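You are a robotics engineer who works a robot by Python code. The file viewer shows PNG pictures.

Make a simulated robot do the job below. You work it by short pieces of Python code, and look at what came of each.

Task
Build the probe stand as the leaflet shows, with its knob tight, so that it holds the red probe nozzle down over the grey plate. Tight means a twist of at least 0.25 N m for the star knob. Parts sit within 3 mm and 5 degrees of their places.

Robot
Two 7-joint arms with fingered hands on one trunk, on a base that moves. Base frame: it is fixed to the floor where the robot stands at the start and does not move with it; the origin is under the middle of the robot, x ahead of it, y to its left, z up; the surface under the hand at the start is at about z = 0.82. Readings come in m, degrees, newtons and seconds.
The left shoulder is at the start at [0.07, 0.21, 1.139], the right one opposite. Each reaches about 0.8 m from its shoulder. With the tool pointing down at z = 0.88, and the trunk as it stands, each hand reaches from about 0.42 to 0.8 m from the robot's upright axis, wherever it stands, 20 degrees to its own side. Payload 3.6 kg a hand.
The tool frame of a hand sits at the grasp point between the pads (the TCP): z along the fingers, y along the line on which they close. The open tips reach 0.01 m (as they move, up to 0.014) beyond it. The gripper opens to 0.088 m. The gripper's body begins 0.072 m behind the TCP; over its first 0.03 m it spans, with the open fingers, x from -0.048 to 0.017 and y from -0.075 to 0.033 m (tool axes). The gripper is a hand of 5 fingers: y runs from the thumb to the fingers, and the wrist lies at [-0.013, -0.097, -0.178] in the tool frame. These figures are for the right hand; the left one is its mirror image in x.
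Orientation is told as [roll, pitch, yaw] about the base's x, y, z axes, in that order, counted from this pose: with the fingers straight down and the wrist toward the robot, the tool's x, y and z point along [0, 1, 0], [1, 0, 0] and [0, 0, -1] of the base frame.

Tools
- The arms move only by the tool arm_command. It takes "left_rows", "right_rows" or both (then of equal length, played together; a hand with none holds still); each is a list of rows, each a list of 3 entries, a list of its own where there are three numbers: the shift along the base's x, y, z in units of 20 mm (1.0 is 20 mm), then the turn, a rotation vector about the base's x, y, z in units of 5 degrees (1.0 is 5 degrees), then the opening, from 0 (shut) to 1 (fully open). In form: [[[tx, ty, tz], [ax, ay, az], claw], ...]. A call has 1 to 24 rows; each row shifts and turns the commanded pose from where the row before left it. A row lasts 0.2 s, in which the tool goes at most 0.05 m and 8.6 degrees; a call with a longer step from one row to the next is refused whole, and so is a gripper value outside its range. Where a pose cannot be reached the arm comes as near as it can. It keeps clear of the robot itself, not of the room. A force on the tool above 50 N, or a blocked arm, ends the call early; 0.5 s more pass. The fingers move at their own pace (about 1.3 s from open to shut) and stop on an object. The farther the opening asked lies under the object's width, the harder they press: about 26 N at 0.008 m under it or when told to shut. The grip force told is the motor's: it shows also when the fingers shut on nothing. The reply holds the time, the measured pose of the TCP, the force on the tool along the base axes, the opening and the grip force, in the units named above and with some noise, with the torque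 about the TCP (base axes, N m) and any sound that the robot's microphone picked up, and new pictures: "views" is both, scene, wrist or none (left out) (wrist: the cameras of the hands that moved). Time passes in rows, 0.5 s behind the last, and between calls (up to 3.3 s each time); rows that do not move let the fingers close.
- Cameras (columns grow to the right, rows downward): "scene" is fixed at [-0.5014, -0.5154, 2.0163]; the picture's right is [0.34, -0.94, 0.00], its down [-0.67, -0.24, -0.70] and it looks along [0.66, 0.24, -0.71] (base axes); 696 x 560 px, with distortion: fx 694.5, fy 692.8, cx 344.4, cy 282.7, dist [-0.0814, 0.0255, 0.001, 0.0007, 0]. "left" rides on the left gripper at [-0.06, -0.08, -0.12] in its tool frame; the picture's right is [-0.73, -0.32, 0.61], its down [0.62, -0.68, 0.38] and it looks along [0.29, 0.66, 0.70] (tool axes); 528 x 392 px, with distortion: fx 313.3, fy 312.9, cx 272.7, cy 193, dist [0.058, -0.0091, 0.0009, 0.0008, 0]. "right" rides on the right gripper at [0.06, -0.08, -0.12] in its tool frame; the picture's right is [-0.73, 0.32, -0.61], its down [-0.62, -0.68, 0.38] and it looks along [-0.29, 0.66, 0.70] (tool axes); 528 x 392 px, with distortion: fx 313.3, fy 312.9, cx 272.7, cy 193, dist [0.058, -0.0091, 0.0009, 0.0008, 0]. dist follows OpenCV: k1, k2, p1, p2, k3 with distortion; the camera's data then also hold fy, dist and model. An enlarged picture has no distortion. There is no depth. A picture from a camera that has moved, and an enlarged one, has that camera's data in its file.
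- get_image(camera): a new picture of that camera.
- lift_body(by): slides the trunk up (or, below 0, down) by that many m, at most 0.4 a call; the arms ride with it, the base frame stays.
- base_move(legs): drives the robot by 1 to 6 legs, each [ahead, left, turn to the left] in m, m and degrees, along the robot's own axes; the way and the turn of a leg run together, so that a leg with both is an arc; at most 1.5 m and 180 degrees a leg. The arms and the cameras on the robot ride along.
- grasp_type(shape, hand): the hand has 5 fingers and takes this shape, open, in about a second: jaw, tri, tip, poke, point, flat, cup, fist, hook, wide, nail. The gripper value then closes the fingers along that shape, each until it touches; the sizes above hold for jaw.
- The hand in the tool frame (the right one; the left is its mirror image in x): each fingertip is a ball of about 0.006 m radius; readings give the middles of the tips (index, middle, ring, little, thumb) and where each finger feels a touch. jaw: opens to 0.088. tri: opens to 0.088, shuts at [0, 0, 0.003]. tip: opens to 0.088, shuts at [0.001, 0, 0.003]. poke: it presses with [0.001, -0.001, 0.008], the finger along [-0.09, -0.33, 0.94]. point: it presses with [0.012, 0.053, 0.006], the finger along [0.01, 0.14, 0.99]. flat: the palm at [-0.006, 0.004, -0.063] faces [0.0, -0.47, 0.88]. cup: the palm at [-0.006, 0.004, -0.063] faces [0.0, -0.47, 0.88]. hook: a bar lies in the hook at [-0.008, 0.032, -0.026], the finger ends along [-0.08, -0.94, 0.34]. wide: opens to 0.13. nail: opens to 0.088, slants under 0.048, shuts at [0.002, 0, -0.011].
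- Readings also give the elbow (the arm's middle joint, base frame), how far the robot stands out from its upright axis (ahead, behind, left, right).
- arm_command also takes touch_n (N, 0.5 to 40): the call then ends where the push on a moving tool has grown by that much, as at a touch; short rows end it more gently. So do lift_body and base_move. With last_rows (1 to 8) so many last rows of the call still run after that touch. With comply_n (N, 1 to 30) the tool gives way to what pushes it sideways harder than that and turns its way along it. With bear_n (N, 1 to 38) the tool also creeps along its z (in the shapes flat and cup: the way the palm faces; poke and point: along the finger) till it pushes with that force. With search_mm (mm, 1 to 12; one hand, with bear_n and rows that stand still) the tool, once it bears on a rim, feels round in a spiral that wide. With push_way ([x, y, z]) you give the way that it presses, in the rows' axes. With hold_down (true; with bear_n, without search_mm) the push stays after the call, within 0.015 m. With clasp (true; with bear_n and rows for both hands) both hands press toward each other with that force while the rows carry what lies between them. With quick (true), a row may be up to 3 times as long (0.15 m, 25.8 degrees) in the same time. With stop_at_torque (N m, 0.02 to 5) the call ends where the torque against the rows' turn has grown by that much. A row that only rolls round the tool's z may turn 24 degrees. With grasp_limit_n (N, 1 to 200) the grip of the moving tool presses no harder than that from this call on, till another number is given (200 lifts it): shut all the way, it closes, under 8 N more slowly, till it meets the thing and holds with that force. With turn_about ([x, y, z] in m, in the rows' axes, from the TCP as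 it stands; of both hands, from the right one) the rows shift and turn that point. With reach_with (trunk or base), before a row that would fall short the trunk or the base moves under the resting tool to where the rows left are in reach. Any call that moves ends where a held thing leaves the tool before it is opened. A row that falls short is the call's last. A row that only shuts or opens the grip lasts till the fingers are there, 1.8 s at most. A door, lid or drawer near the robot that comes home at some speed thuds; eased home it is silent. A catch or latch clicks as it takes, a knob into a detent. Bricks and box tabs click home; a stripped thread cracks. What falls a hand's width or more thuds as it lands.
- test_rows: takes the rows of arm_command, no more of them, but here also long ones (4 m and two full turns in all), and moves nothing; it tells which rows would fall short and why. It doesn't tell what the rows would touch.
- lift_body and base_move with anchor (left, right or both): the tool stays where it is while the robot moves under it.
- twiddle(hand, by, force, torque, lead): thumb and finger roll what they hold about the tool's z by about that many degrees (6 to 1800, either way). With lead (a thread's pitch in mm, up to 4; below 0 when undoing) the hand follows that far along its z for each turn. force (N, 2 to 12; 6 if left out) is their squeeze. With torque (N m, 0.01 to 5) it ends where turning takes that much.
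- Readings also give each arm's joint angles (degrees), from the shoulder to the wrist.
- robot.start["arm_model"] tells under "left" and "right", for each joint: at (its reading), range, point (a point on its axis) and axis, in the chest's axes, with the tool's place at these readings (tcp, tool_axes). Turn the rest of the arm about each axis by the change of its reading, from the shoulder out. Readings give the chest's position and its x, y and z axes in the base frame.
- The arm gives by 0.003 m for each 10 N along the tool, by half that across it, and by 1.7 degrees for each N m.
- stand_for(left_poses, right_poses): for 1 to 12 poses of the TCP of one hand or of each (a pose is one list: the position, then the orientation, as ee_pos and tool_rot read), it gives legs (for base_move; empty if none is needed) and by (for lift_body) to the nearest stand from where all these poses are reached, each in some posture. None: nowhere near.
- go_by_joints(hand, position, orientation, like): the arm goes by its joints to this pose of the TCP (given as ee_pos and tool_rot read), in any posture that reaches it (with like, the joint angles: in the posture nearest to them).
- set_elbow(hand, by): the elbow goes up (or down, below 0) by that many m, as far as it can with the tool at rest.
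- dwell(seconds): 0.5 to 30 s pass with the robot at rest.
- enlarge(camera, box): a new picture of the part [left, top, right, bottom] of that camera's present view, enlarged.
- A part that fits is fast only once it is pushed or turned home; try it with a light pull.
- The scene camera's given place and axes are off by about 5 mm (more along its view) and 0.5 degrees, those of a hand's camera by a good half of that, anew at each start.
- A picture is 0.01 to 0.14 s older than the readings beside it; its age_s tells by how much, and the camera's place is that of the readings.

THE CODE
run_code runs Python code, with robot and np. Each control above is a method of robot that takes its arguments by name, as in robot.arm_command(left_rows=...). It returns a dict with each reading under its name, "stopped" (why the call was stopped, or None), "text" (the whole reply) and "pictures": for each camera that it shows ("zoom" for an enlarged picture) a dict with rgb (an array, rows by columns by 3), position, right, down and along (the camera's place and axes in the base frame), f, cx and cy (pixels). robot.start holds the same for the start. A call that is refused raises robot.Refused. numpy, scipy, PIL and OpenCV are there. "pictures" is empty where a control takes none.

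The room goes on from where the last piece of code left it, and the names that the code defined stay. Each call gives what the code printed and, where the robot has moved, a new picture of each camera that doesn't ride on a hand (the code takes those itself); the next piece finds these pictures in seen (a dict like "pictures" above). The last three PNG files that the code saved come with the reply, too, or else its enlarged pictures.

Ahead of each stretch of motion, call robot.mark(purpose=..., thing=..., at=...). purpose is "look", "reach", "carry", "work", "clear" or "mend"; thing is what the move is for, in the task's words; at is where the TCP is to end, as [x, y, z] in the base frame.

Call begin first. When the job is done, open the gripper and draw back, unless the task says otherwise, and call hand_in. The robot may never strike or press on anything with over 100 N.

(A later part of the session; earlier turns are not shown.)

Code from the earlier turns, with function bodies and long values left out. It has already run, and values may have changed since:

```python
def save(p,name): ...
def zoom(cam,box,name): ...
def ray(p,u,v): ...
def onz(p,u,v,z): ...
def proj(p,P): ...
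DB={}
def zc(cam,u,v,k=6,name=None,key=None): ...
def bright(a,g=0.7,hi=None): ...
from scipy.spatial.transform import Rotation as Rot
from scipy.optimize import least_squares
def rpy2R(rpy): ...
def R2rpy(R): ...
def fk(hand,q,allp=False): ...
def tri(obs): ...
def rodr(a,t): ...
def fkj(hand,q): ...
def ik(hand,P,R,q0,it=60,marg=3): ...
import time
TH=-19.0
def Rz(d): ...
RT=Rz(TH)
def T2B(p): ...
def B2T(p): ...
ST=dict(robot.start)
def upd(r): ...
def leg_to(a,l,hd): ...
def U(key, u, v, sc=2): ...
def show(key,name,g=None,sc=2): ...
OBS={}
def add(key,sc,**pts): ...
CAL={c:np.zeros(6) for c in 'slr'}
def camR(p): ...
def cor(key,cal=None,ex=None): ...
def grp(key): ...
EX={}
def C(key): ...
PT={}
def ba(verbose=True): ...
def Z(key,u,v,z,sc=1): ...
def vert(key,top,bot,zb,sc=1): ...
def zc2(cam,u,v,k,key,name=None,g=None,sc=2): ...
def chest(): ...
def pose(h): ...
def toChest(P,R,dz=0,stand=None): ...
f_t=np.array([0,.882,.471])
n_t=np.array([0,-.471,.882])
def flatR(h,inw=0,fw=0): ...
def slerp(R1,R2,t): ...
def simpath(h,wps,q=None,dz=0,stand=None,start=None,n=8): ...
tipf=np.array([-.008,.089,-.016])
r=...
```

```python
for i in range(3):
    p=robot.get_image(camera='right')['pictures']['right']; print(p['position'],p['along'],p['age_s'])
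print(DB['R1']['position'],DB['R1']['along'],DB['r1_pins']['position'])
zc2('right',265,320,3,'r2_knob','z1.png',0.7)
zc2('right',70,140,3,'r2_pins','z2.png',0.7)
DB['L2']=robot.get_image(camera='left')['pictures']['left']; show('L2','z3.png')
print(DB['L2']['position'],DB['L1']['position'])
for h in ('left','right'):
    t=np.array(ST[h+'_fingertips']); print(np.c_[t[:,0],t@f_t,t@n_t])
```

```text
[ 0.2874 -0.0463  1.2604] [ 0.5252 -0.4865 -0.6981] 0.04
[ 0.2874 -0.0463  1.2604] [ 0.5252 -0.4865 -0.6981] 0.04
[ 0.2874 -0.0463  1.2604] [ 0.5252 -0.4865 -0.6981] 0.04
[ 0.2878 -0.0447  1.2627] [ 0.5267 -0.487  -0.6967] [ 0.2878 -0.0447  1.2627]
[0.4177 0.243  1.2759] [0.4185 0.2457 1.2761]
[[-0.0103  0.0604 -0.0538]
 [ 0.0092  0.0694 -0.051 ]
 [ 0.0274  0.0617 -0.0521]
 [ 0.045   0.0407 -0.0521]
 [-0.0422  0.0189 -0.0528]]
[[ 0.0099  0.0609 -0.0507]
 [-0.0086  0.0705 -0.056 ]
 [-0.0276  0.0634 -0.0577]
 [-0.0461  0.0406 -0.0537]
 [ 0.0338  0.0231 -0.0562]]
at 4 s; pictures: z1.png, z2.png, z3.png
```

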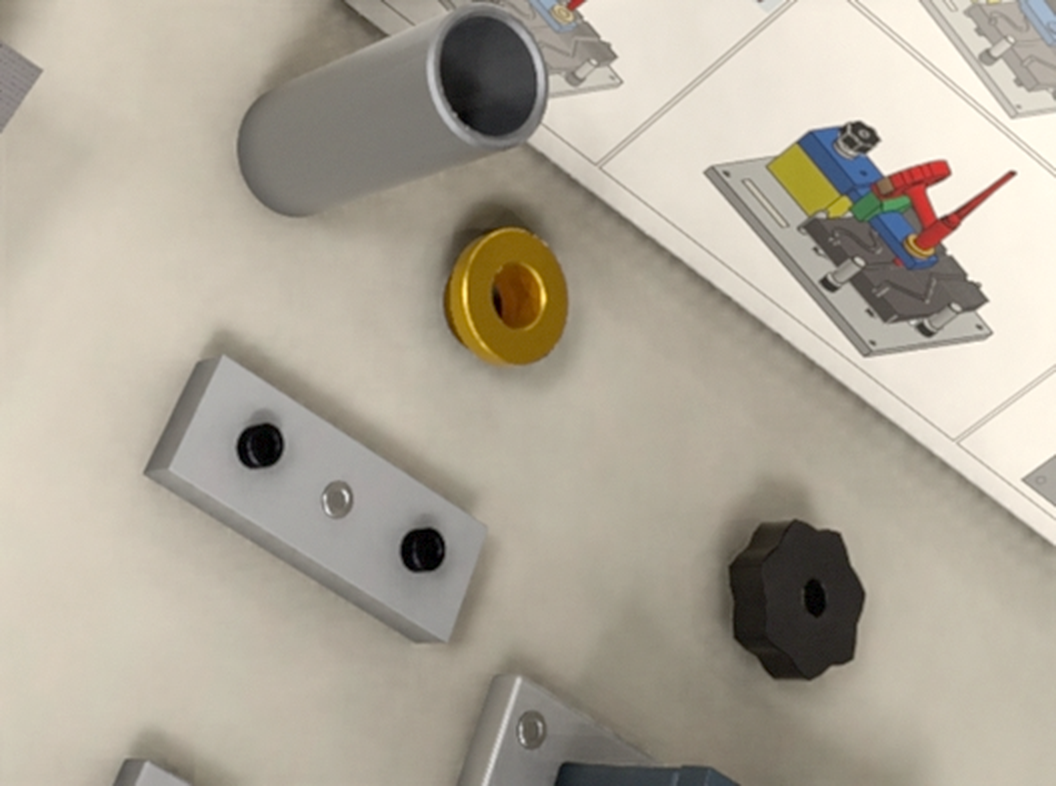

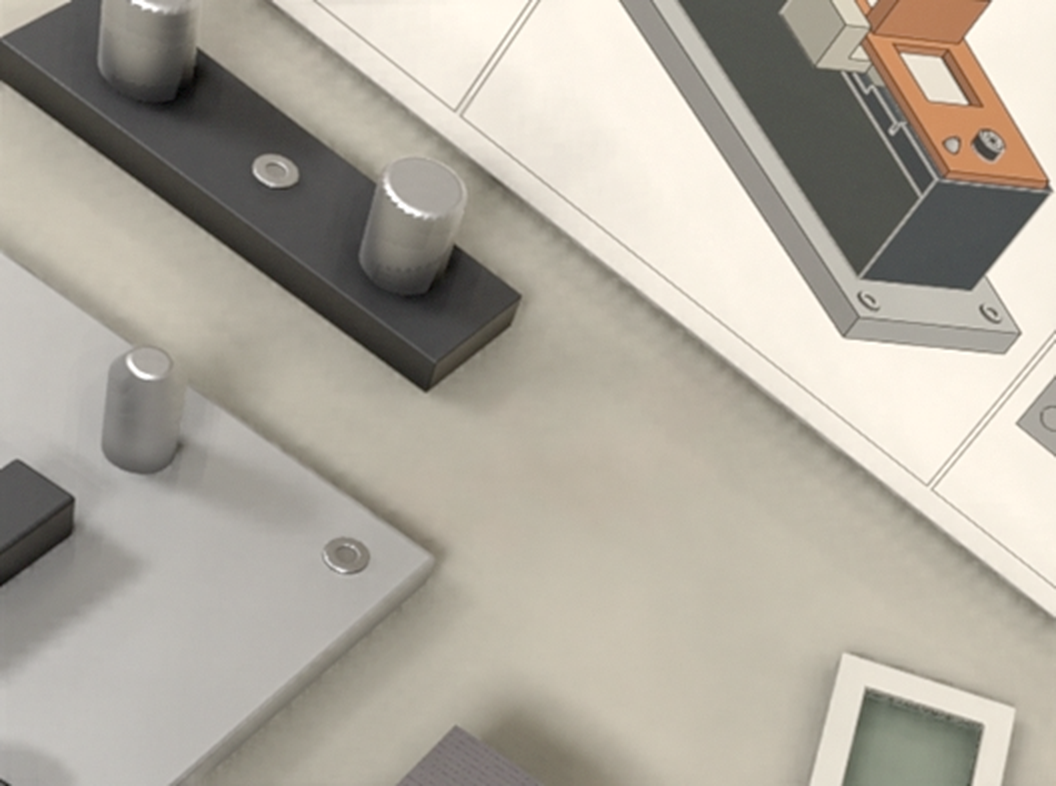

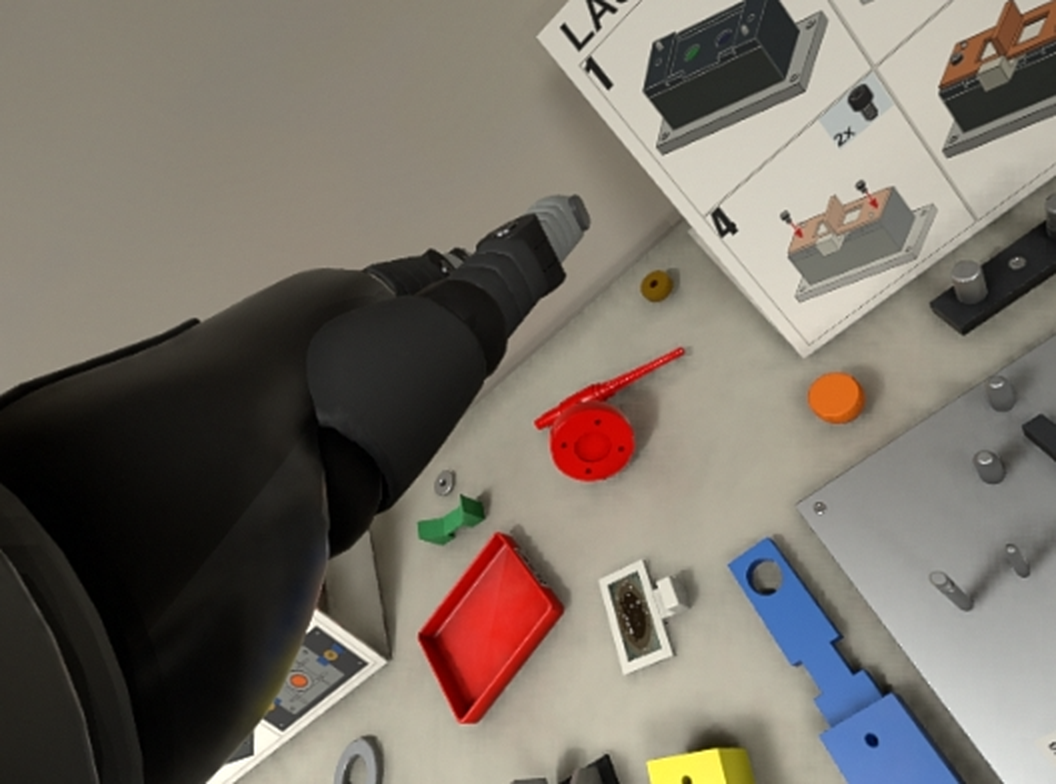

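```python
def P2(key,pts,sc=2,raw=False):
    p=cor(key) if raw else C(key)
    return ((proj(p,pts)+.5)*sc-.5).round(1)
for k in ('r1_pins','r2_pins'): print(k,P2(k,[PT[n] for n in('pB2','sFR','hs','lfM')],raw=True).tolist())
print('seen r1 (153,366),(350,557),(280,174),(464,117); r2 (148,364),(346,555),(275,171),(459,114)')
zc2('left',228,255,6,'l2_saddle','z1.png')
zc2('left',440,290,2.2,'l2_base','z2.png')
for k in ('l1_base','l2_base'): print(k,P2(k,[PT[n] for n in('sFL','stud','post','pL2')],raw=True).tolist())
zc2('scene',195,162,8,'s2_saddle','z3.png',None,1.5)
```

```text
r1_pins [[154.6, 365.5], [350.1, 557.2], [280.3, 174.5], [462.6, 117.3]]
r2_pins [[150.0, 352.8], [347.4, 546.4], [276.8, 162.4], [460.0, 105.5]]
seen r1 (153,366),(350,557),(280,174),(464,117); r2 (148,364),(346,555),(275,171),(459,114)
l1_base [[549.0, 232.3], [802.2, 381.7], [955.0, 314.5], [902.5, 116.0]]
l2_base [[543.5, 241.4], [794.0, 392.8], [946.7, 325.5], [895.1, 126.1]]
at 4 s; pictures: z1.png, z2.png, z3.png
```

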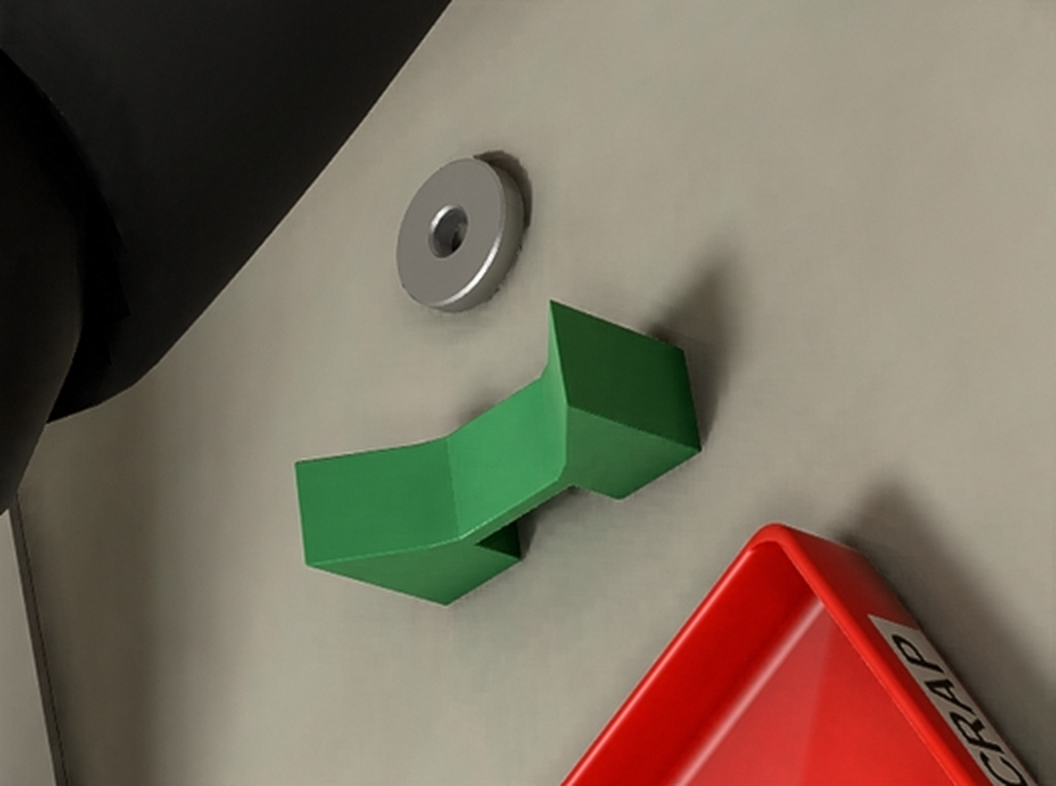

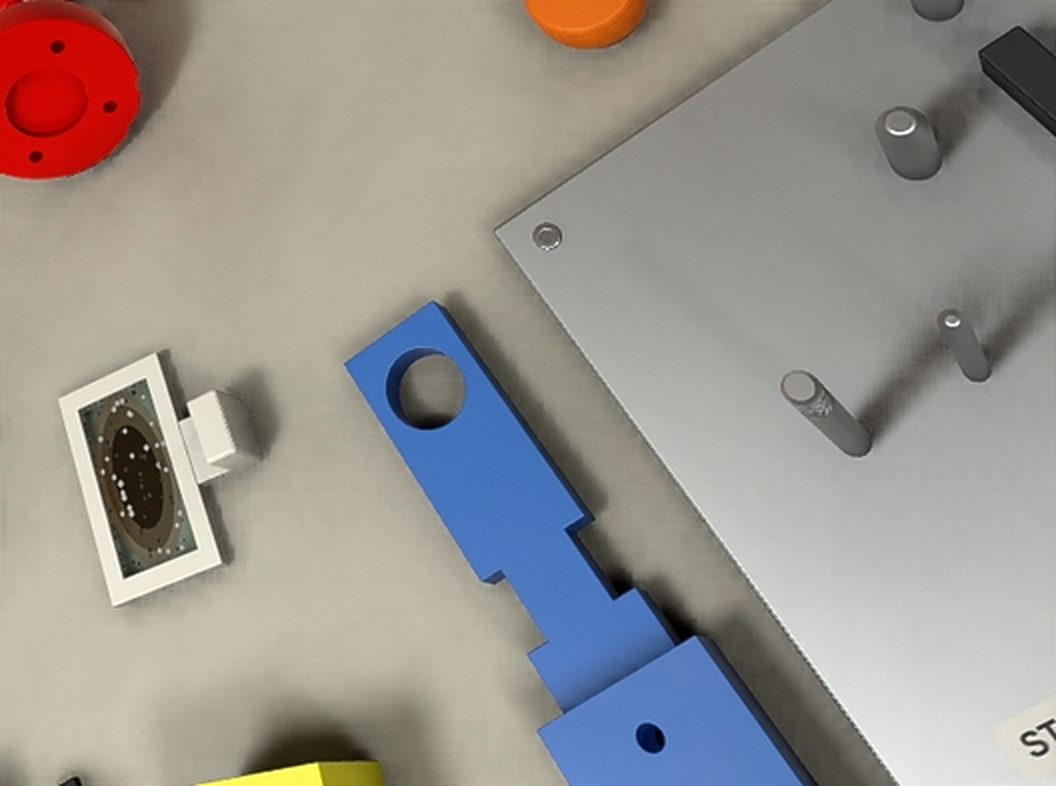

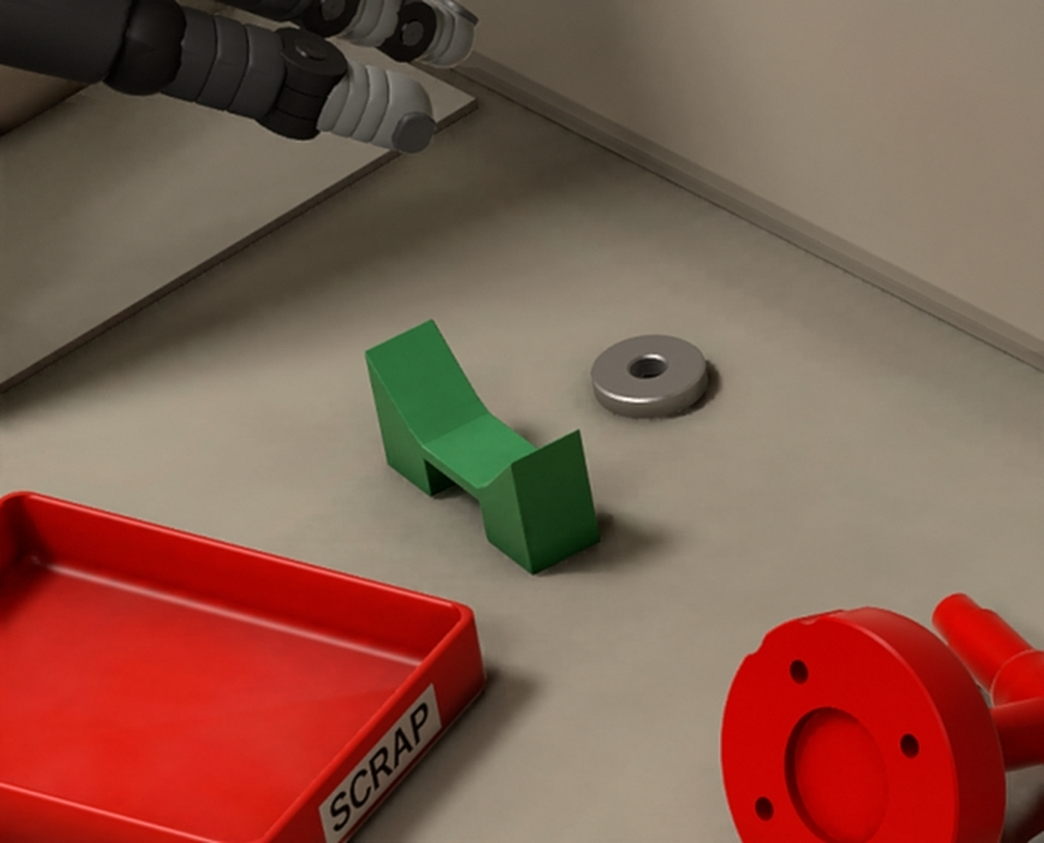

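```python
from scipy.interpolate import PchipInterpolator
CMD={}; CLAW={'left':1.0,'right':1.0}
def sync(h): CMD[h]=pose(h)
for h in ('left','right'): sync(h)
CMD['right']=(B2T([.3436,-.1281,1.1413]),CMD['right'][1]); CMD['left']=(B2T([.513,.2747,1.1558]),CMD['left'][1])
def rv(R): return np.degrees(Rot.from_matrix(R).as_rotvec())
def dense(start,wps,c0,smooth=True):
    P=[np.array(start[0],float)]; Rs=[start[1]]; cl=[c0]
    for w in wps:
        P.append(np.array(w[0],float) if w[0] is not None else P[-1]); Rs.append(w[1] if len(w)>1 and w[1] is not None else Rs[-1]); cl.append(w[2] if len(w)>2 and w[2] is not None else cl[-1])
    return np.array(P),Rs,np.array(cl)
def mkpath(h,wps,v=0.04,w=7.5,n=None,ease=True):
    P,Rs,cl=dense(CMD[h],wps,CLAW[h])
    d=np.array([max(np.linalg.norm(P[i+1]-P[i])/v,np.linalg.norm(rv(Rs[i+1]@Rs[i].T))/w,1e-3) for i in range(len(wps))])
    s=np.r_[0,np.cumsum(d)]; fp=PchipInterpolator(s,P) if len(s)>2 else (lambda x:P[0]+(P[1]-P[0])*x/s[-1])
    def at(x):
        i=min(np.searchsorted(s,x,side='right')-1,len(d)-1); t=(x-s[i])/d[i]
        return np.array(fp(x)),slerp(Rs[i],Rs[i+1],t),cl[i]+(cl[i+1]-cl[i])*t
    n0=n or int(np.ceil(s[-1]+(1.5 if ease and s[-1]>1.5 else 0)))
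    while True:
        wt=np.ones(n0)
        if ease and n0>=4: wt[0]=.55; wt[-1]=.35; wt[-2]=.75
        xs=np.cumsum(wt)/wt.sum()*s[-1]; seq=[at(min(x,s[-1])) for x in xs]
        pr=[CMD[h]]+seq
        if n or all(np.linalg.norm(pr[i+1][0]-pr[i][0])<.049 and np.linalg.norm(rv(pr[i+1][1]@pr[i][1].T))<8.5 for i in range(n0)): return seq
        n0+=1
def torows(h,seq):
    rows=[]; p,R=CMD[h]
    for P,RR,c in seq:
        rows.append([list(map(float,T2B(P-p)/.02)),list(map(float,T2B(rv(RR@R.T))/5)),float(np.clip(c,0,1))]); p,R=P,RR
    return rows
def plan(left=None,right=None,n=None,hold=0,**kw):
    W={h:w for h,w in (('left',left),('right',right)) if w}
    N=n or max(len(mkpath(h,w,**kw)) for h,w in W.items())
    out={h:mkpath(h,w,n=N,**kw) for h,w in W.items()}
    return {h:s+[s[-1]]*hold for h,s in out.items()}
def test(pl):
    r=robot.test_rows(**{h+'_rows':torows(h,s[:24]) for h,s in pl.items()}); print(len(next(iter(pl.values()))),'rows:',r['text'])
def brief(r,hs):
    print('t',r.get('clock'),'stopped:',r['stopped'])
    known=('left_','right_','clock','trunk','robot x','stands','chest')
    for l in r['text'].split('\n'):
        if not l.startswith(known) or 'touch' in l or 'mean' in l: print('   |',l)
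    for h in hs:
        P,R=pose(h); print(f' {h} P',P.round(4),'dP',((P-CMD[h][0])*1000).round(1),'dR',rv(R@CMD[h][1].T).round(1),'F',B2T(r[h+'_force']).round(1),'M',B2T(r[h+'_torque']).round(2),'op',r[h+'_opening'],'gf',r[h+'_grasp_force'],'q',np.round(r[h+'_joint angles']).astype(int).tolist())
def run(pl,**kw):
    N=len(next(iter(pl.values()))); k=int(np.ceil(N/24)); m=int(np.ceil(N/k))
    for i in range(0,N,m):
        r=upd(robot.arm_command(**{h+'_rows':torows(h,s[i:i+m]) for h,s in pl.items()},**kw))
        for h,s in pl.items():
            e=s[i:i+m][-1]; CMD[h]=(e[0],e[1]); CLAW[h]=float(e[2])
        if r['stopped']: break
    brief(r,list(pl))
    if r['stopped']:
        for h in pl: sync(h)
    return r
def mark(p,t,P): robot.mark(purpose=p,thing=t,at=[round(float(x),4) for x in T2B(P)])
FT={h:np.array(ST[h+'_fingertips']) for h in ('left','right')}
RF={'right':Rz(-9)@flatR('right',8),'left':Rz(-1.5)@flatR('left',8)}
for h in RF:
    ref=(FT[h][0]+FT[h][2])/2; print(h,((FT[h]-ref)@RF[h].T*1000).round(1))
REF={h:RF[h]@((FT[h][0]+FT[h][2])/2) for h in RF}
pc=np.array([.3867,.0285])
def fl(h,gap,z,c=None):
    c=pc if c is None else c; s=1 if h=='left' else -1
    return np.array([c[0],c[1]+s*(.075+.006+gap),z])-REF[h]
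pl=plan(left=[(fl('left',.02,1.02)+[0,.06,0],slerp(CMD['left'][1],RF['left'],.75)),(fl('left',.008,.90),RF['left'])],right=[(fl('right',.01,.90),RF['right'])])
test(pl)
```

```text
right [[ 19.    0.3   1.7]
 [  0.1  -0.7  -8.6]
 [-19.   -0.3  -1.7]
 [-37.2   3.4  21.4]
 [ 41.  -14.   38.3]]
left [[ 18.9   0.4   0.5]
 [ -0.7  -3.1  -8. ]
 [-18.9  -0.4  -0.5]
 [-36.4   2.9  20.3]
 [ 50.9   4.4  41.7]]
17 rows: every row is in reach
left fingertips at the last pose, as now bent (base frame): [[0.42, -0.021, 0.901], [0.401, -0.018, 0.892], [0.385, -0.01, 0.901], [0.369, 0.0, 0.921], [0.452, -0.028, 0.942]]
right fingertips at the last pose, as now bent (base frame): [[0.363, -0.191, 0.902], [0.344, -0.186, 0.891], [0.326, -0.18, 0.898], [0.311, -0.17, 0.921], [0.379, -0.213, 0.938]]
at 4 s; pictures: scene
```

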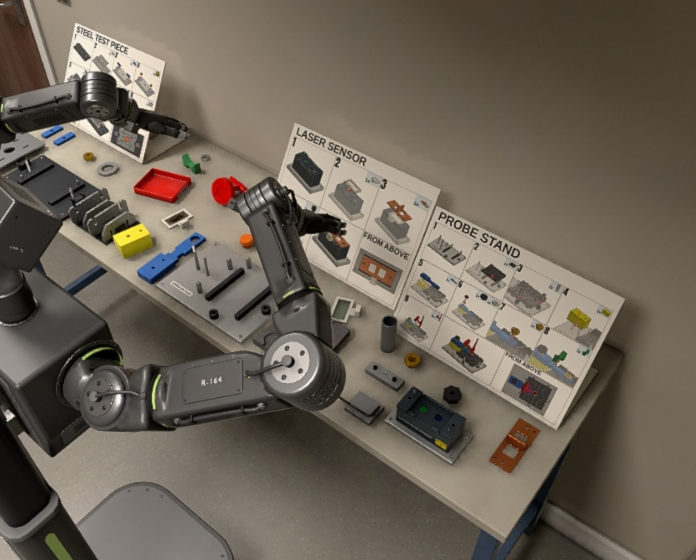

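```python
mark('reach','grey plate',pl['right'][-1][0])
r=run(pl)
NP=[3]
def snap(h,name=None,g=None):
    k=f'{h[0]}{NP[0]}_full'; DB[k]=robot.get_image(camera=h)['pictures'][h]
    if name: show(k,name,g)
    return k
print(snap('left','l.png'),snap('right','r.png',0.75))
```

```text
t 8.8 stopped: None
   | left joints allow a turn about the tool's z of: [30.0, -60.0]
   | right joints allow a turn about the tool's z of: [40.0, -70.0]
 left P [0.394  0.0735 0.9687] dP [-0.1  0.1  0.9] dR [ 0.1 -0.1 -0.3] F [ 0.5 -0.2 -0.4] M [-0.03 -0.01  0.  ] op 0.0001 gf 0.0 q [107, 11, -118, 84, 133, -42, 139]
 right P [ 0.402  -0.0201  0.9697] dP [-0.4 -0.7  0.6] dR [ 0.1 -0.2  0.2] F [ 0.1  1.3 -0.4] M [0.04 0.   0.02] op 0.0002 gf 0.0 q [110, 62, -120, 95, 128, -58, 117]
l3_full r3_full
at 9 s; pictures: scene, l.png, r.png
```

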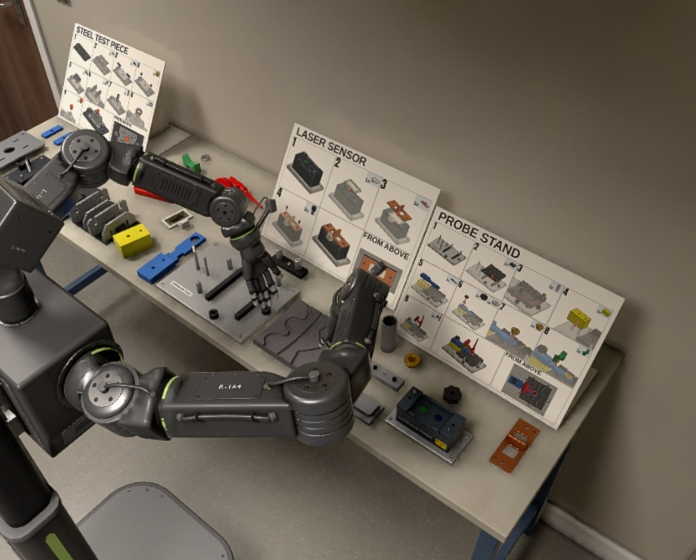

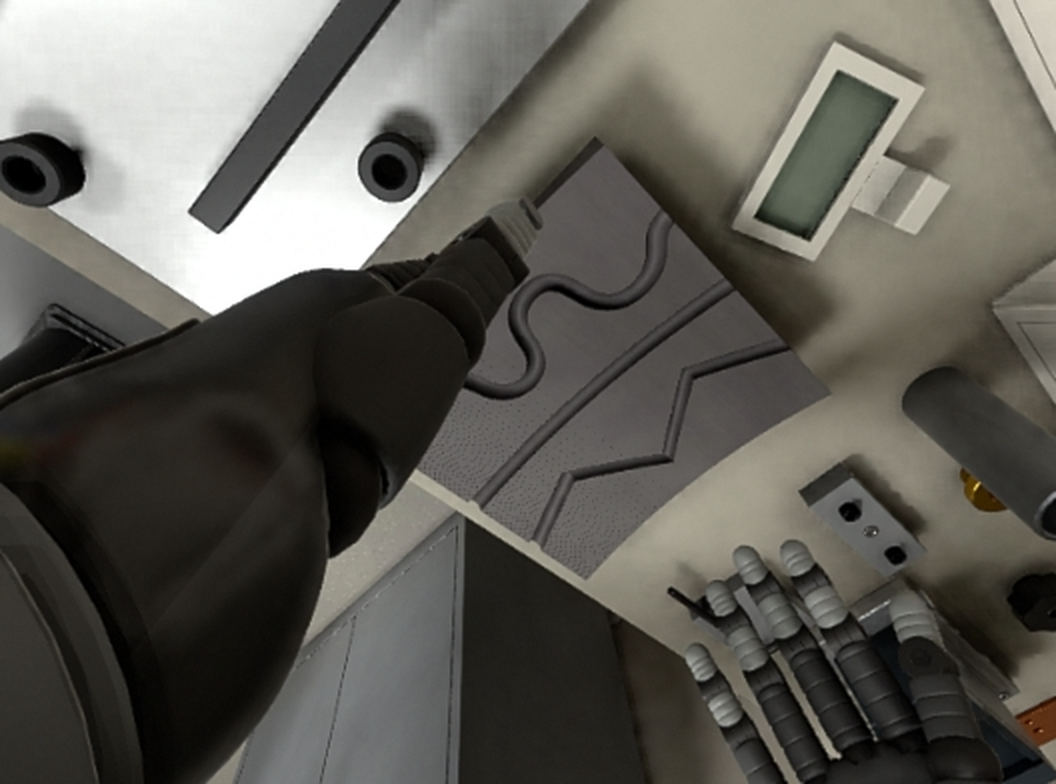

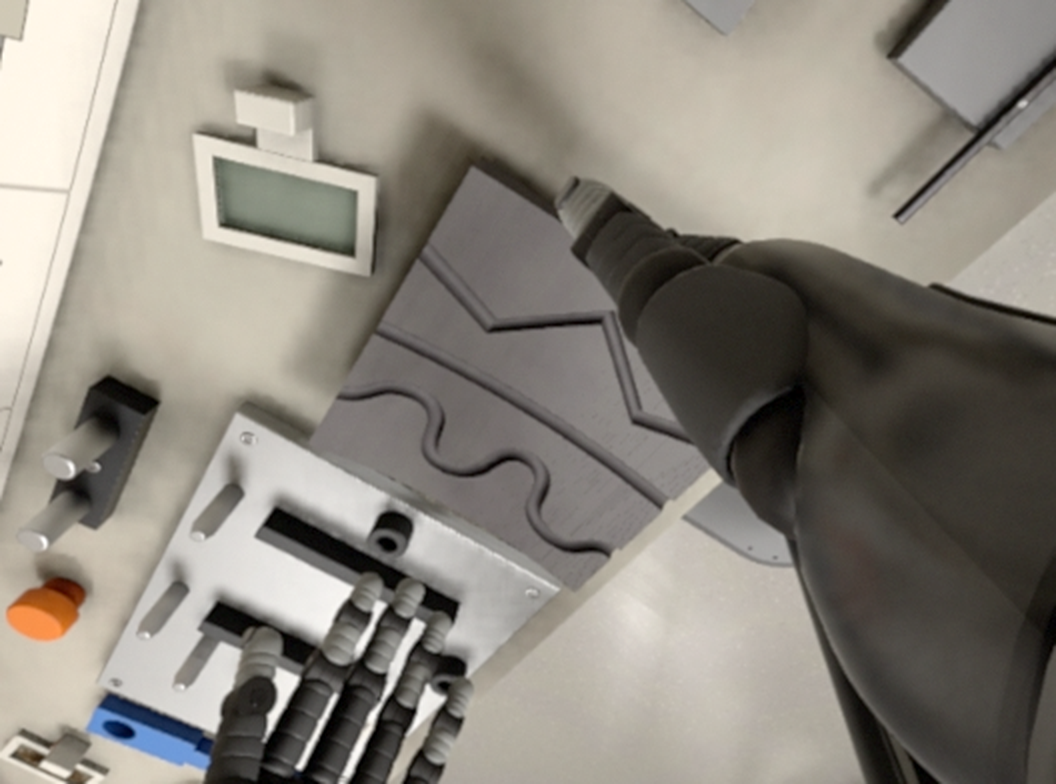

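```python
zc2('left',110,82,2.4,'l3_a','z1.png',0.7)
zc2('left',350,160,1.5,'l3_b','z2.png',0.7)
zc2('scene',290,335,6,'s3_plate','z3.png',0.6,1.5)
```

```text
at 9 s; pictures: z1.png, z2.png, z3.png
```

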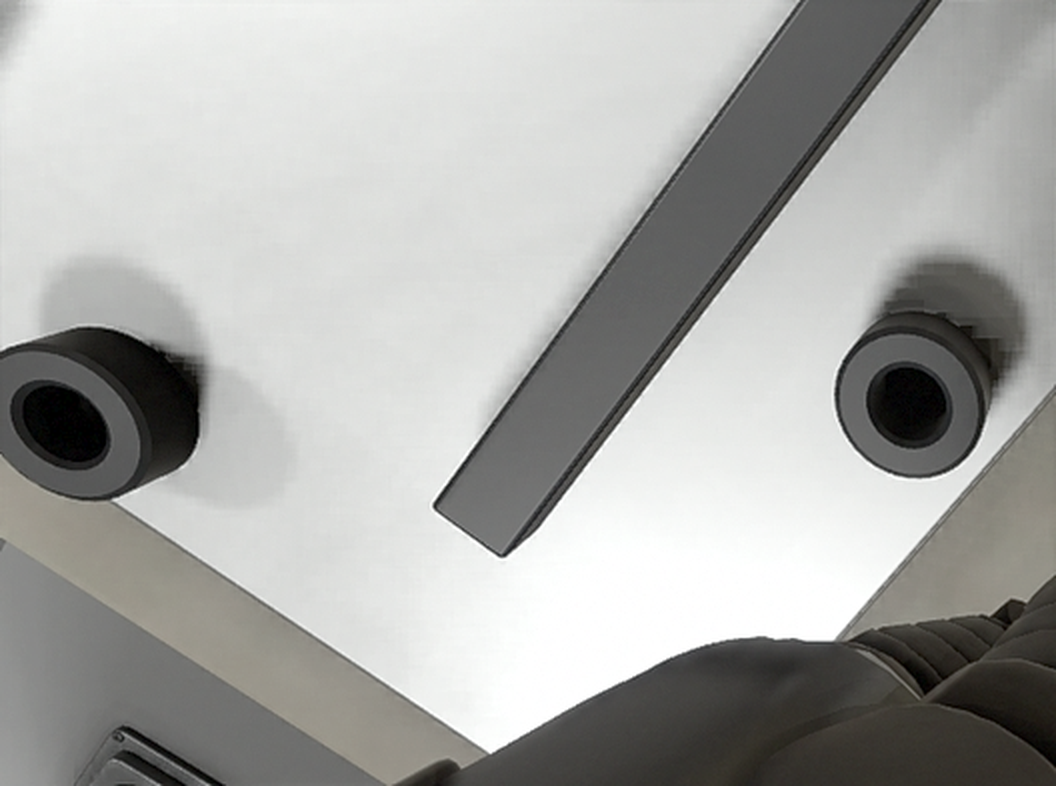

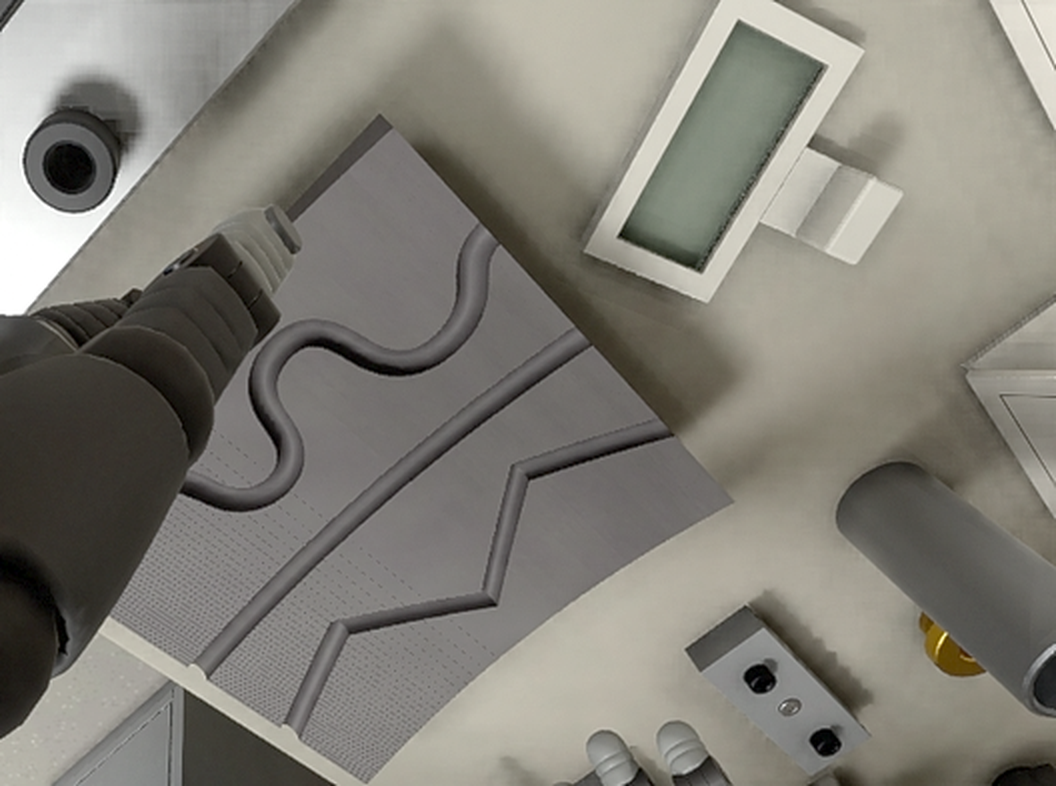

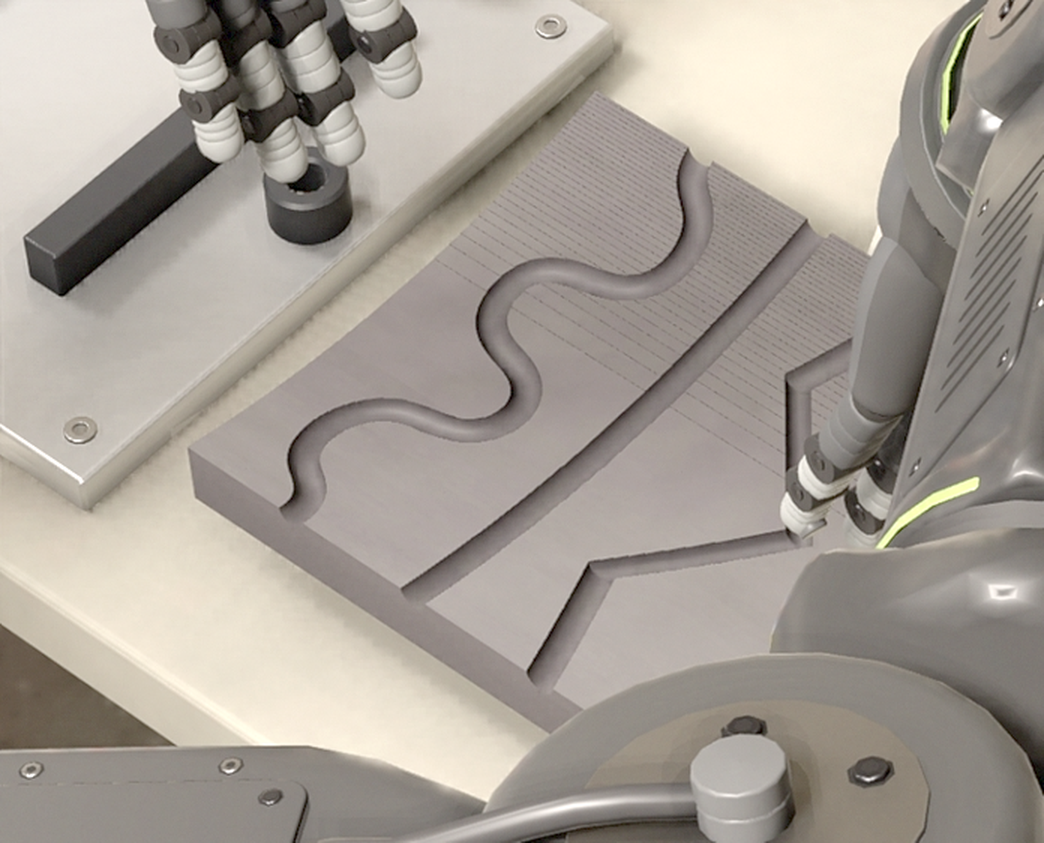

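```python
zc2('right',105,270,2.5,'r3_a','z1.png',0.7)
zc2('right',240,260,3,'r3_b','z2.png',0.7)
zc2('right',175,110,3,'r3_c','z3.png',0.7)
```

```text
at 9 s; pictures: z1.png, z2.png, z3.png
```

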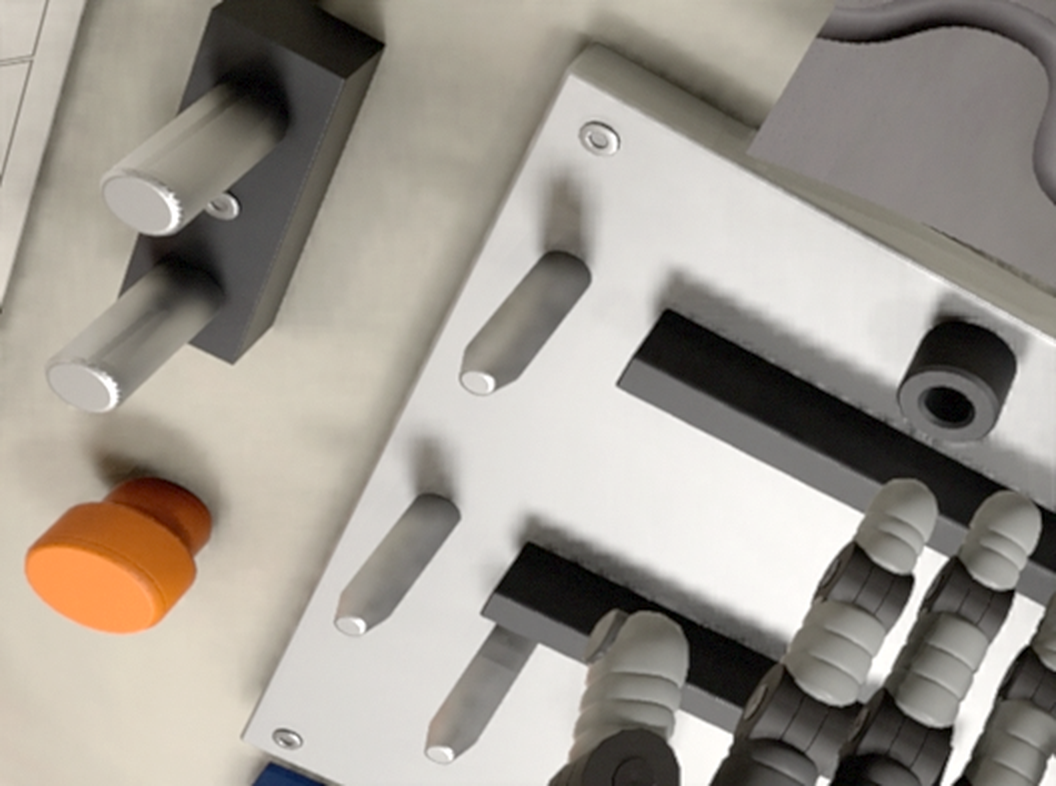

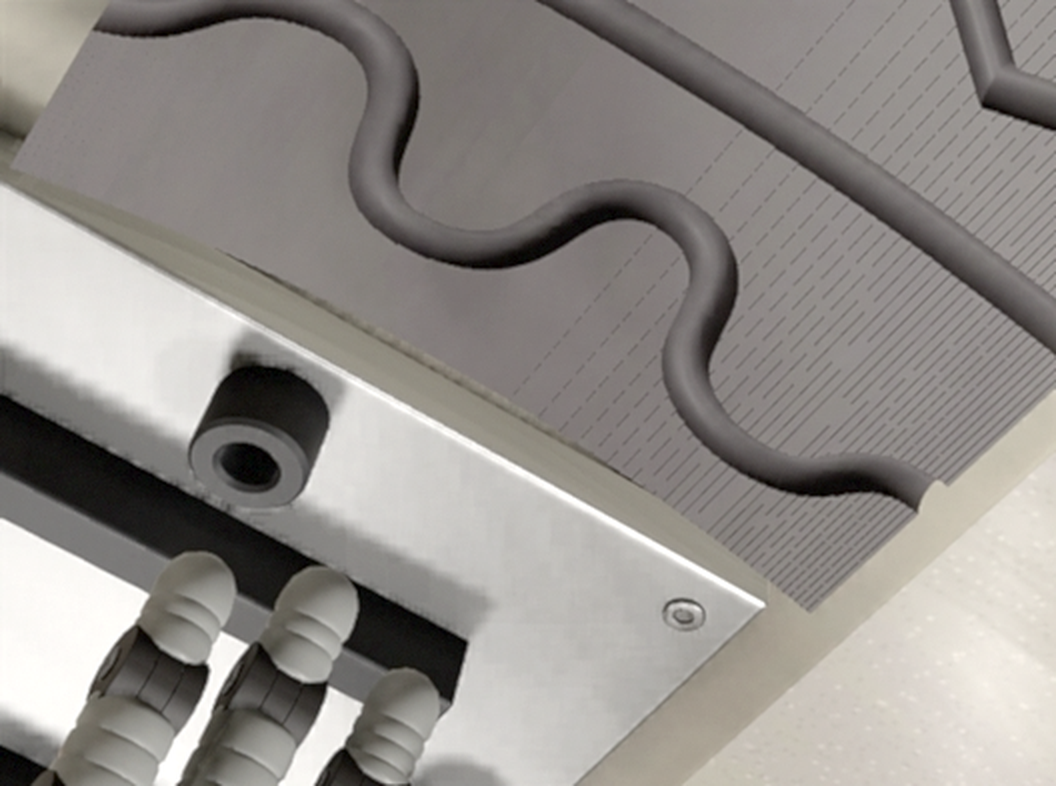

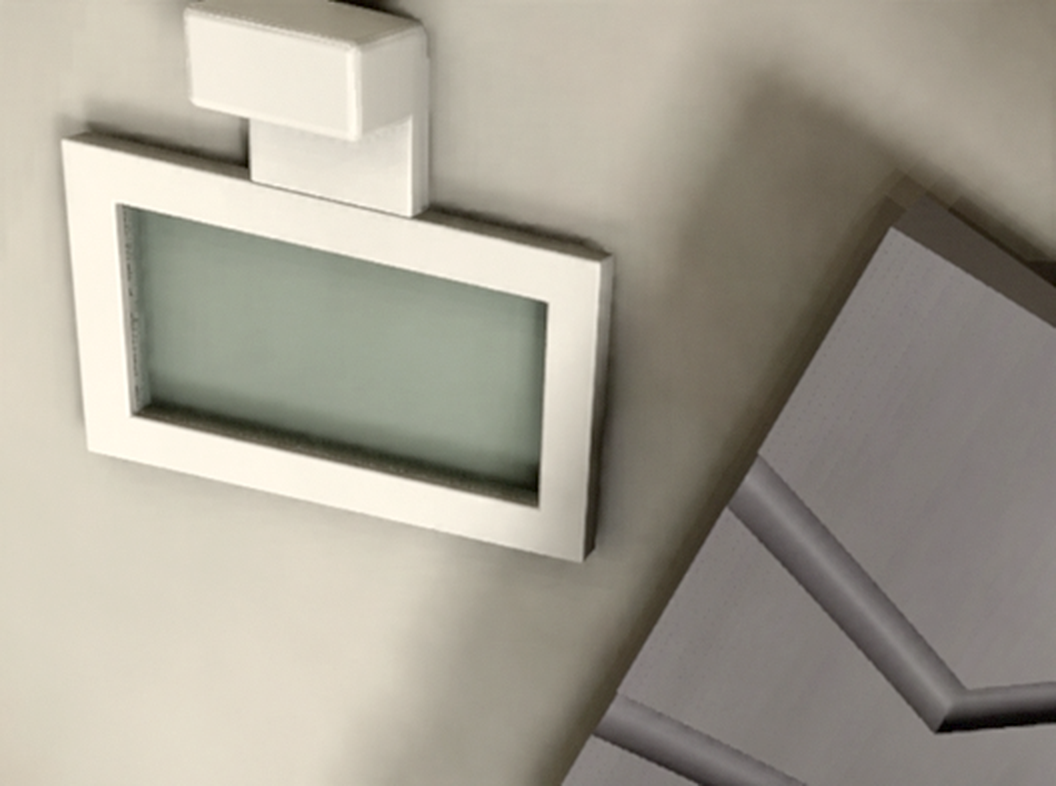

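```python
add('l3_a',2,bushN=(60,424),bushR=(910,405),r2NL=(433,506),r2NR=(502,557))
add('l3_b',2,plFL=(394,129),plFR=(734,502),plNR=(367,785),glNL=(584,252),glNR=(709,303),glFR=(865,51),scr=(789,707),plFLb=(381,114))
add('s3_plate',1.5,plNL=(189,450),plNLb=(196,497),sNR=(80,430),r2NL=(24,237),r2NR=(51,256))
add('r3_a',2,pinB=(141,203),pinA=(83,386),sFR=(599,138),pB2=(478,381),pB1=(351,626),pL2=(440,753),sFL=(287,738),bushR=(950,404),hNR=(345,79),hNL=(234,364),hs=(222,205))
add('r3_b',2,sNR=(684,614),plNL=(808,611),plFL=(12,169))
add('r3_c',2,plFR=(892,227),plFRb=(920,194),glass=(88,450),glNL=(583,561),glNR=(600,262),glFR=(63,140))
add('r1_plate',2,plNR=(417,779),glNR=(647,169),glNL=(518,137))
add('s1_tube',1,scr=(346,474),plFRb=(174,283),glNR=(154,219),bushY=(482,399))
add('r2_knob',2,scr=(337,498),tube=(488,75),knob=(815,598),bushY=(515,295),plFR=(42,70))
add('r2_pins',2,pB2=(148,364),sFR=(346,555),hs=(275,171),lfM=(459,114),plFL=(457,726),glass=(844,654))
add('l2_base',2,sFL=(547,236),stud=(799,386),post=(952,320),pL2=(900,121),armFL=(344,364),armFR=(433,301),armH2=(650,738))
add('l2_saddle',2,washer=(449,231),sdFR=(552,300),sdNR=(568,405),sdFL=(295,463),sdNL=(306,565),sdNRb=(701,451),sdFRb=(684,350),sdNLb=(446,605))
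add('s2_saddle',1.5,washer=(647,366),sdFR=(580,430),sdNR=(511,465),sdFL=(432,319),sdNL=(365,352),sdNRb=(533,573),sdFRb=(600,540),sdNLb=(388,463))
del OBS['headFR']
import inspect
def ba(verbose=True,sp=.001,sr=.1):
    names=[n for n in OBS if len({('s' if k[0] in 'sS' else grp(k)) for k in OBS[n]})>1]
    keys=sorted({k for n in names for k in OBS[n]}); gs=sorted({grp(k) for k in keys if k[0] not in 'sS'})
    X0=np.array([PT[n] if n in PT else tri([(C(k),*uv) for k,uv in OBS[n].items()])[0] for n in names])
    idx={k:([i for i,n in enumerate(names) if k in OBS[n]],np.array([OBS[n][k] for n in names if k in OBS[n]])) for k in keys}
    ng=len(gs)
    def un(x): return {c:x[6*i:6*i+6] for i,c in enumerate('slr')},{g:x[18+6*i:24+6*i] for i,g in enumerate(gs)},x[18+6*ng:].reshape(-1,3)
    def f(x):
        cal,ex,X=un(x); r=[]
        for k in keys:
            ii,uv=idx[k]; r.append(((proj(cor(k,cal,ex.get(grp(k))),X[ii])-uv)/0.6).ravel())
        r.append(cal['s']/np.r_[.005,.005,.01,[np.radians(.5)]*3])
        for c in 'lr': r.append(cal[c]/np.r_[[.003]*3,[np.radians(.3)]*3])
        for g in gs: r.append(ex[g]/np.r_[[sp]*3,[np.radians(sr)]*3])
        return np.concatenate(r)
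    x0=np.r_[np.concatenate([CAL[c] for c in 'slr']),np.concatenate([EX.get(g,np.zeros(6)) for g in gs]),X0.ravel()]
    s=least_squares(f,x0,loss='soft_l1',f_scale=2,x_scale=1e-3,max_nfev=12)
    cal,ex,X=un(s.x); CAL.update(cal); EX.update(ex)
    cov=np.linalg.inv(s.jac.T@s.jac); sd=np.sqrt(np.diag(cov))
    for j,c in enumerate('slr'): print(c,(CAL[c][:3]*1000).round(1),np.degrees(CAL[c][3:]).round(2),'sd',(1000*sd[6*j:6*j+3]).round(1))
    for i,n in enumerate(names):
        PT[n]=X[i]; res=[round(float(np.linalg.norm(proj(C(k),X[i])[0]-uv)),1) for k,uv in OBS[n].items()]
        if verbose is True or (verbose and n in verbose) or max(res)>2.5: print(f'{n:7}',B2T(X[i]).round(4),'sd',(1000*sd[18+6*ng+3*i:21+6*ng+3*i]).round(1),res)
    print('cost',round(s.cost),len(s.fun),{g:(B2T(e[:3])*1000).round(1).tolist() for g,e in list(ex.items())})
t0=time.time(); ba(); print(time.time()-t0)
```

```text
s [-1.2  3.3 -0.2] [-0.42 -0.07  0.05] sd [2.7 2.5 4.8]
l [-1.6 -3.1 -2.3] [ 0.07  0.22 -0.19] sd [1.1 1.2 1.2]
r [ 1.2 -0.2  3.5] [-0.14 -0.1  -0.08] sd [1.1 1.1 1.3]
sFL     [0.4833 0.4035 0.8347] sd [1.2 1.2 1.3] [0.8, 0.3, 0.4, 0.6, 0.2]
sNR     [0.3096 0.1436 0.8343] sd [1.  0.9 1.2] [0.5, 0.2, 0.3]
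stud    [0.3961 0.3727 0.9132] sd [1.1 1.1 1.2] [0.1, 0.0, 0.2, 0.2, 0.3]
post    [0.3961 0.3387 0.8951] sd [1.  1.1 1.2] [0.3, 0.5, 0.2, 0.4, 0.2]
pL2     [0.4461 0.3133 0.8678] sd [1.  1.  1.2] [1.2, 1.1, 0.1, 0.1, 0.2, 0.2]
pB1     [0.4778 0.28   0.8678] sd [1.  0.9 1.2] [0.9, 0.5, 0.1, 0.3]
bushN   [0.3141 0.2315 0.8497] sd [1.1 1.1 1.2] [0.4, 0.2]
bushR   [0.3976 0.1486 0.8484] sd [1.  0.9 1.2] [2.2, 0.4, 1.6]
armFL   [0.4858 0.4798 0.8323] sd [1.4 1.4 1.5] [0.8, 0.2, 0.5, 0.3]
armFR   [0.4867 0.4439 0.8336] sd [1.3 1.3 1.4] [0.3, 0.2, 0.4, 0.3]
headFL  [0.3729 0.4831 0.841 ] sd [1.3 1.5 1.4] [0.0, 0.4, 0.6]
armH2   [0.3599 0.4581 0.8408] sd [1.2 1.4 1.4] [0.1, 0.3, 0.2]
pB2     [0.4787 0.1849 0.867 ] sd [1.  0.8 1.2] [1.3, 0.3, 0.3, 0.5]
sFR     [0.4856 0.145  0.8338] sd [0.9 0.8 1.3] [0.2, 0.2, 0.1, 0.1]
hs      [0.5463 0.2127 0.837 ] sd [1.1 0.8 1.3] [0.2, 0.5, 0.3, 0.8, 0.3]
pinA    [0.5459 0.2424 0.8676] sd [1.1 0.8 1.2] [0.5, 0.1, 0.4]
pinB    [0.5472 0.1836 0.8666] sd [1.1 0.8 1.3] [0.7, 1.0, 0.2]
lfBL    [0.5904 0.3366 0.8331] sd [1.4 1.  1.4] [0.3, 0.4]
lfM     [0.5914 0.2036 0.8328] sd [1.2 0.8 1.4] [0.4, 0.2, 0.6, 0.1]
hNR     [0.5335 0.1636 0.835 ] sd [1.  0.8 1.3] [1.4, 1.5, 0.2]
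hNL     [0.5321 0.2617 0.8359] sd [1.1 0.9 1.3] [0.5, 0.5, 0.4, 0.5]
hFR     [0.5611 0.1637 0.8349] sd [1.3 0.8 1.6] [0.4, 0.5]
plFL    [0.4575 0.1024 0.861 ] sd [0.9 0.8 1.2] [1.5, 0.7, 0.5, 0.6, 0.5]
glass   [0.5412 0.0583 0.8277] sd [0.9 0.8 1.4] [0.7, 0.5, 0.6, 0.1]
plFR    [ 0.4589 -0.047   0.8599] sd [0.9 0.9 1.3] [0.1, 0.9, 0.7, 0.3, 0.6]
tube    [ 0.4955 -0.1227  0.9115] sd [1.  1.  1.3] [0.6, 0.1, 0.6]
fh1     [0.6257 0.5013 0.8761] sd [1.8 1.3 1.5] [0.1, 0.2, 0.1]
fh2     [0.6119 0.5045 0.8442] sd [1.8 1.4 1.6] [0.2, 0.2, 0.1]
fh3     [0.6129 0.5398 0.8468] sd [2.  1.5 1.7] [0.2, 0.3, 0.1]
fh4     [0.6268 0.5367 0.879 ] sd [2.  1.4 1.7] [0.5, 0.3, 0.3]
r2NL    [0.338  0.1895 0.8487] sd [1.  1.  1.2] [0.2, 0.3]
r2NR    [0.3379 0.1786 0.8491] sd [1.  1.  1.2] [1.0, 2.1]
plNR    [ 0.3095 -0.0468  0.8621] sd [1.1 1.  1.5] [0.7, 0.4]
glNL    [0.474  0.0301 0.8266] sd [0.9 0.8 1.3] [0.4, 0.2, 0.8]
glNR    [ 0.491  -0.0102  0.8271] sd [0.9 0.8 1.3] [0.2, 0.3, 0.4, 0.8]
glFR    [0.5584 0.0187 0.827 ] sd [0.9 0.8 1.4] [0.0, 0.0]
scr     [ 0.4247 -0.167   0.836 ] sd [1.  1.1 1.4] [0.7, 0.1, 0.5]
plNL    [0.3081 0.1016 0.8603] sd [1.  0.9 1.2] [1.0, 0.9]
plFRb   [ 0.4594 -0.0462  0.8385] sd [0.9 0.9 1.4] [0.2, 0.3]
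bushY   [ 0.4906 -0.1904  0.8399] sd [1.  1.2 1.5] [0.5, 0.6]
washer  [0.73   0.7073 0.8284] sd [3.8 2.4 2.8] [0.0, 0.0]
sdFR    [0.6795 0.671  0.8543] sd [3.2 2.1 2.4] [0.0, 0.1]
sdNR    [0.6603 0.6743 0.8537] sd [3.1 2.2 2.5] [0.3, 0.3]
sdFL    [0.6876 0.7317 0.8548] sd [4.2 2.8 3.2] [0.0, 0.0]
sdNL    [0.6687 0.7347 0.8544] sd [4.2 2.9 3.3] [0.1, 0.1]
sdNRb   [0.6598 0.6734 0.8225] sd [3.  2.2 2.5] [0.3, 0.3]
sdFRb   [0.6788 0.6703 0.8227] sd [3.1 2.1 2.5] [0.2, 0.2]
sdNLb   [0.668  0.7336 0.8226] sd [4.  2.8 3.2] [0.0, 0.0]
cost 64 360 {'l0': [0.1, 0.5, -0.5], 'l1': [0.2, -1.2, 0.6], 'l2': [-0.0, 0.4, 0.0], 'l3': [-0.3, 0.0, 0.4], 'r1': [-0.3, -0.4, -0.8], 'r2': [0.1, 0.3, 0.9], 'r3': [-0.1, 0.1, -0.5]}
11.712255716323853
at 9 s; pictures: none, as the robot has not moved
```

```python
pc=np.array([.3835,.0276])
pl=plan(left=[(fl('left',.008,.86),None),(fl('left',.006,.844),None)],right=[(fl('right',.006,.86),None),(fl('right',.003,.844),None)],v=0.014)
mark('reach','grey plate',pl['right'][-1][0])
r=run(pl)
def hold(hs,n): return {h:[(CMD[h][0],CMD[h][1],CLAW[h])]*n for h in hs}
zc2('scene',290,335,6,'s4_plate','z1.png',0.6,1.5)
NP[0]=4; snap('left','l.png',.7); snap('right','r.png',0.7)
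```

```text
t 10.4 stopped: None
   | left joints allow a turn about the tool's z of: [30.0, -60.0]
   | right joints allow a turn about the tool's z of: [40.0, -70.0]
 left P [0.3895 0.0704 0.9142] dP [-1.4 -0.   2.4] dR [ 0.1 -0.1 -0.3] F [ 1.1 -0.8 -0.1] M [-0.    0.03  0.01] op 0.0001 gf 0.1 q [101, 9, -120, 82, 129, -36, 139]
 right P [ 0.3987 -0.0141  0.9129] dP [-0.6 -0.8 -0.2] dR [ 0.1 -0.2  0.3] F [0.4 0.4 0.8] M [0.06 0.01 0.  ] op 0.0002 gf 0.0 q [104, 60, -123, 95, 128, -51, 114]
at 10 s; pictures: scene, z1.png, l.png, r.png
```

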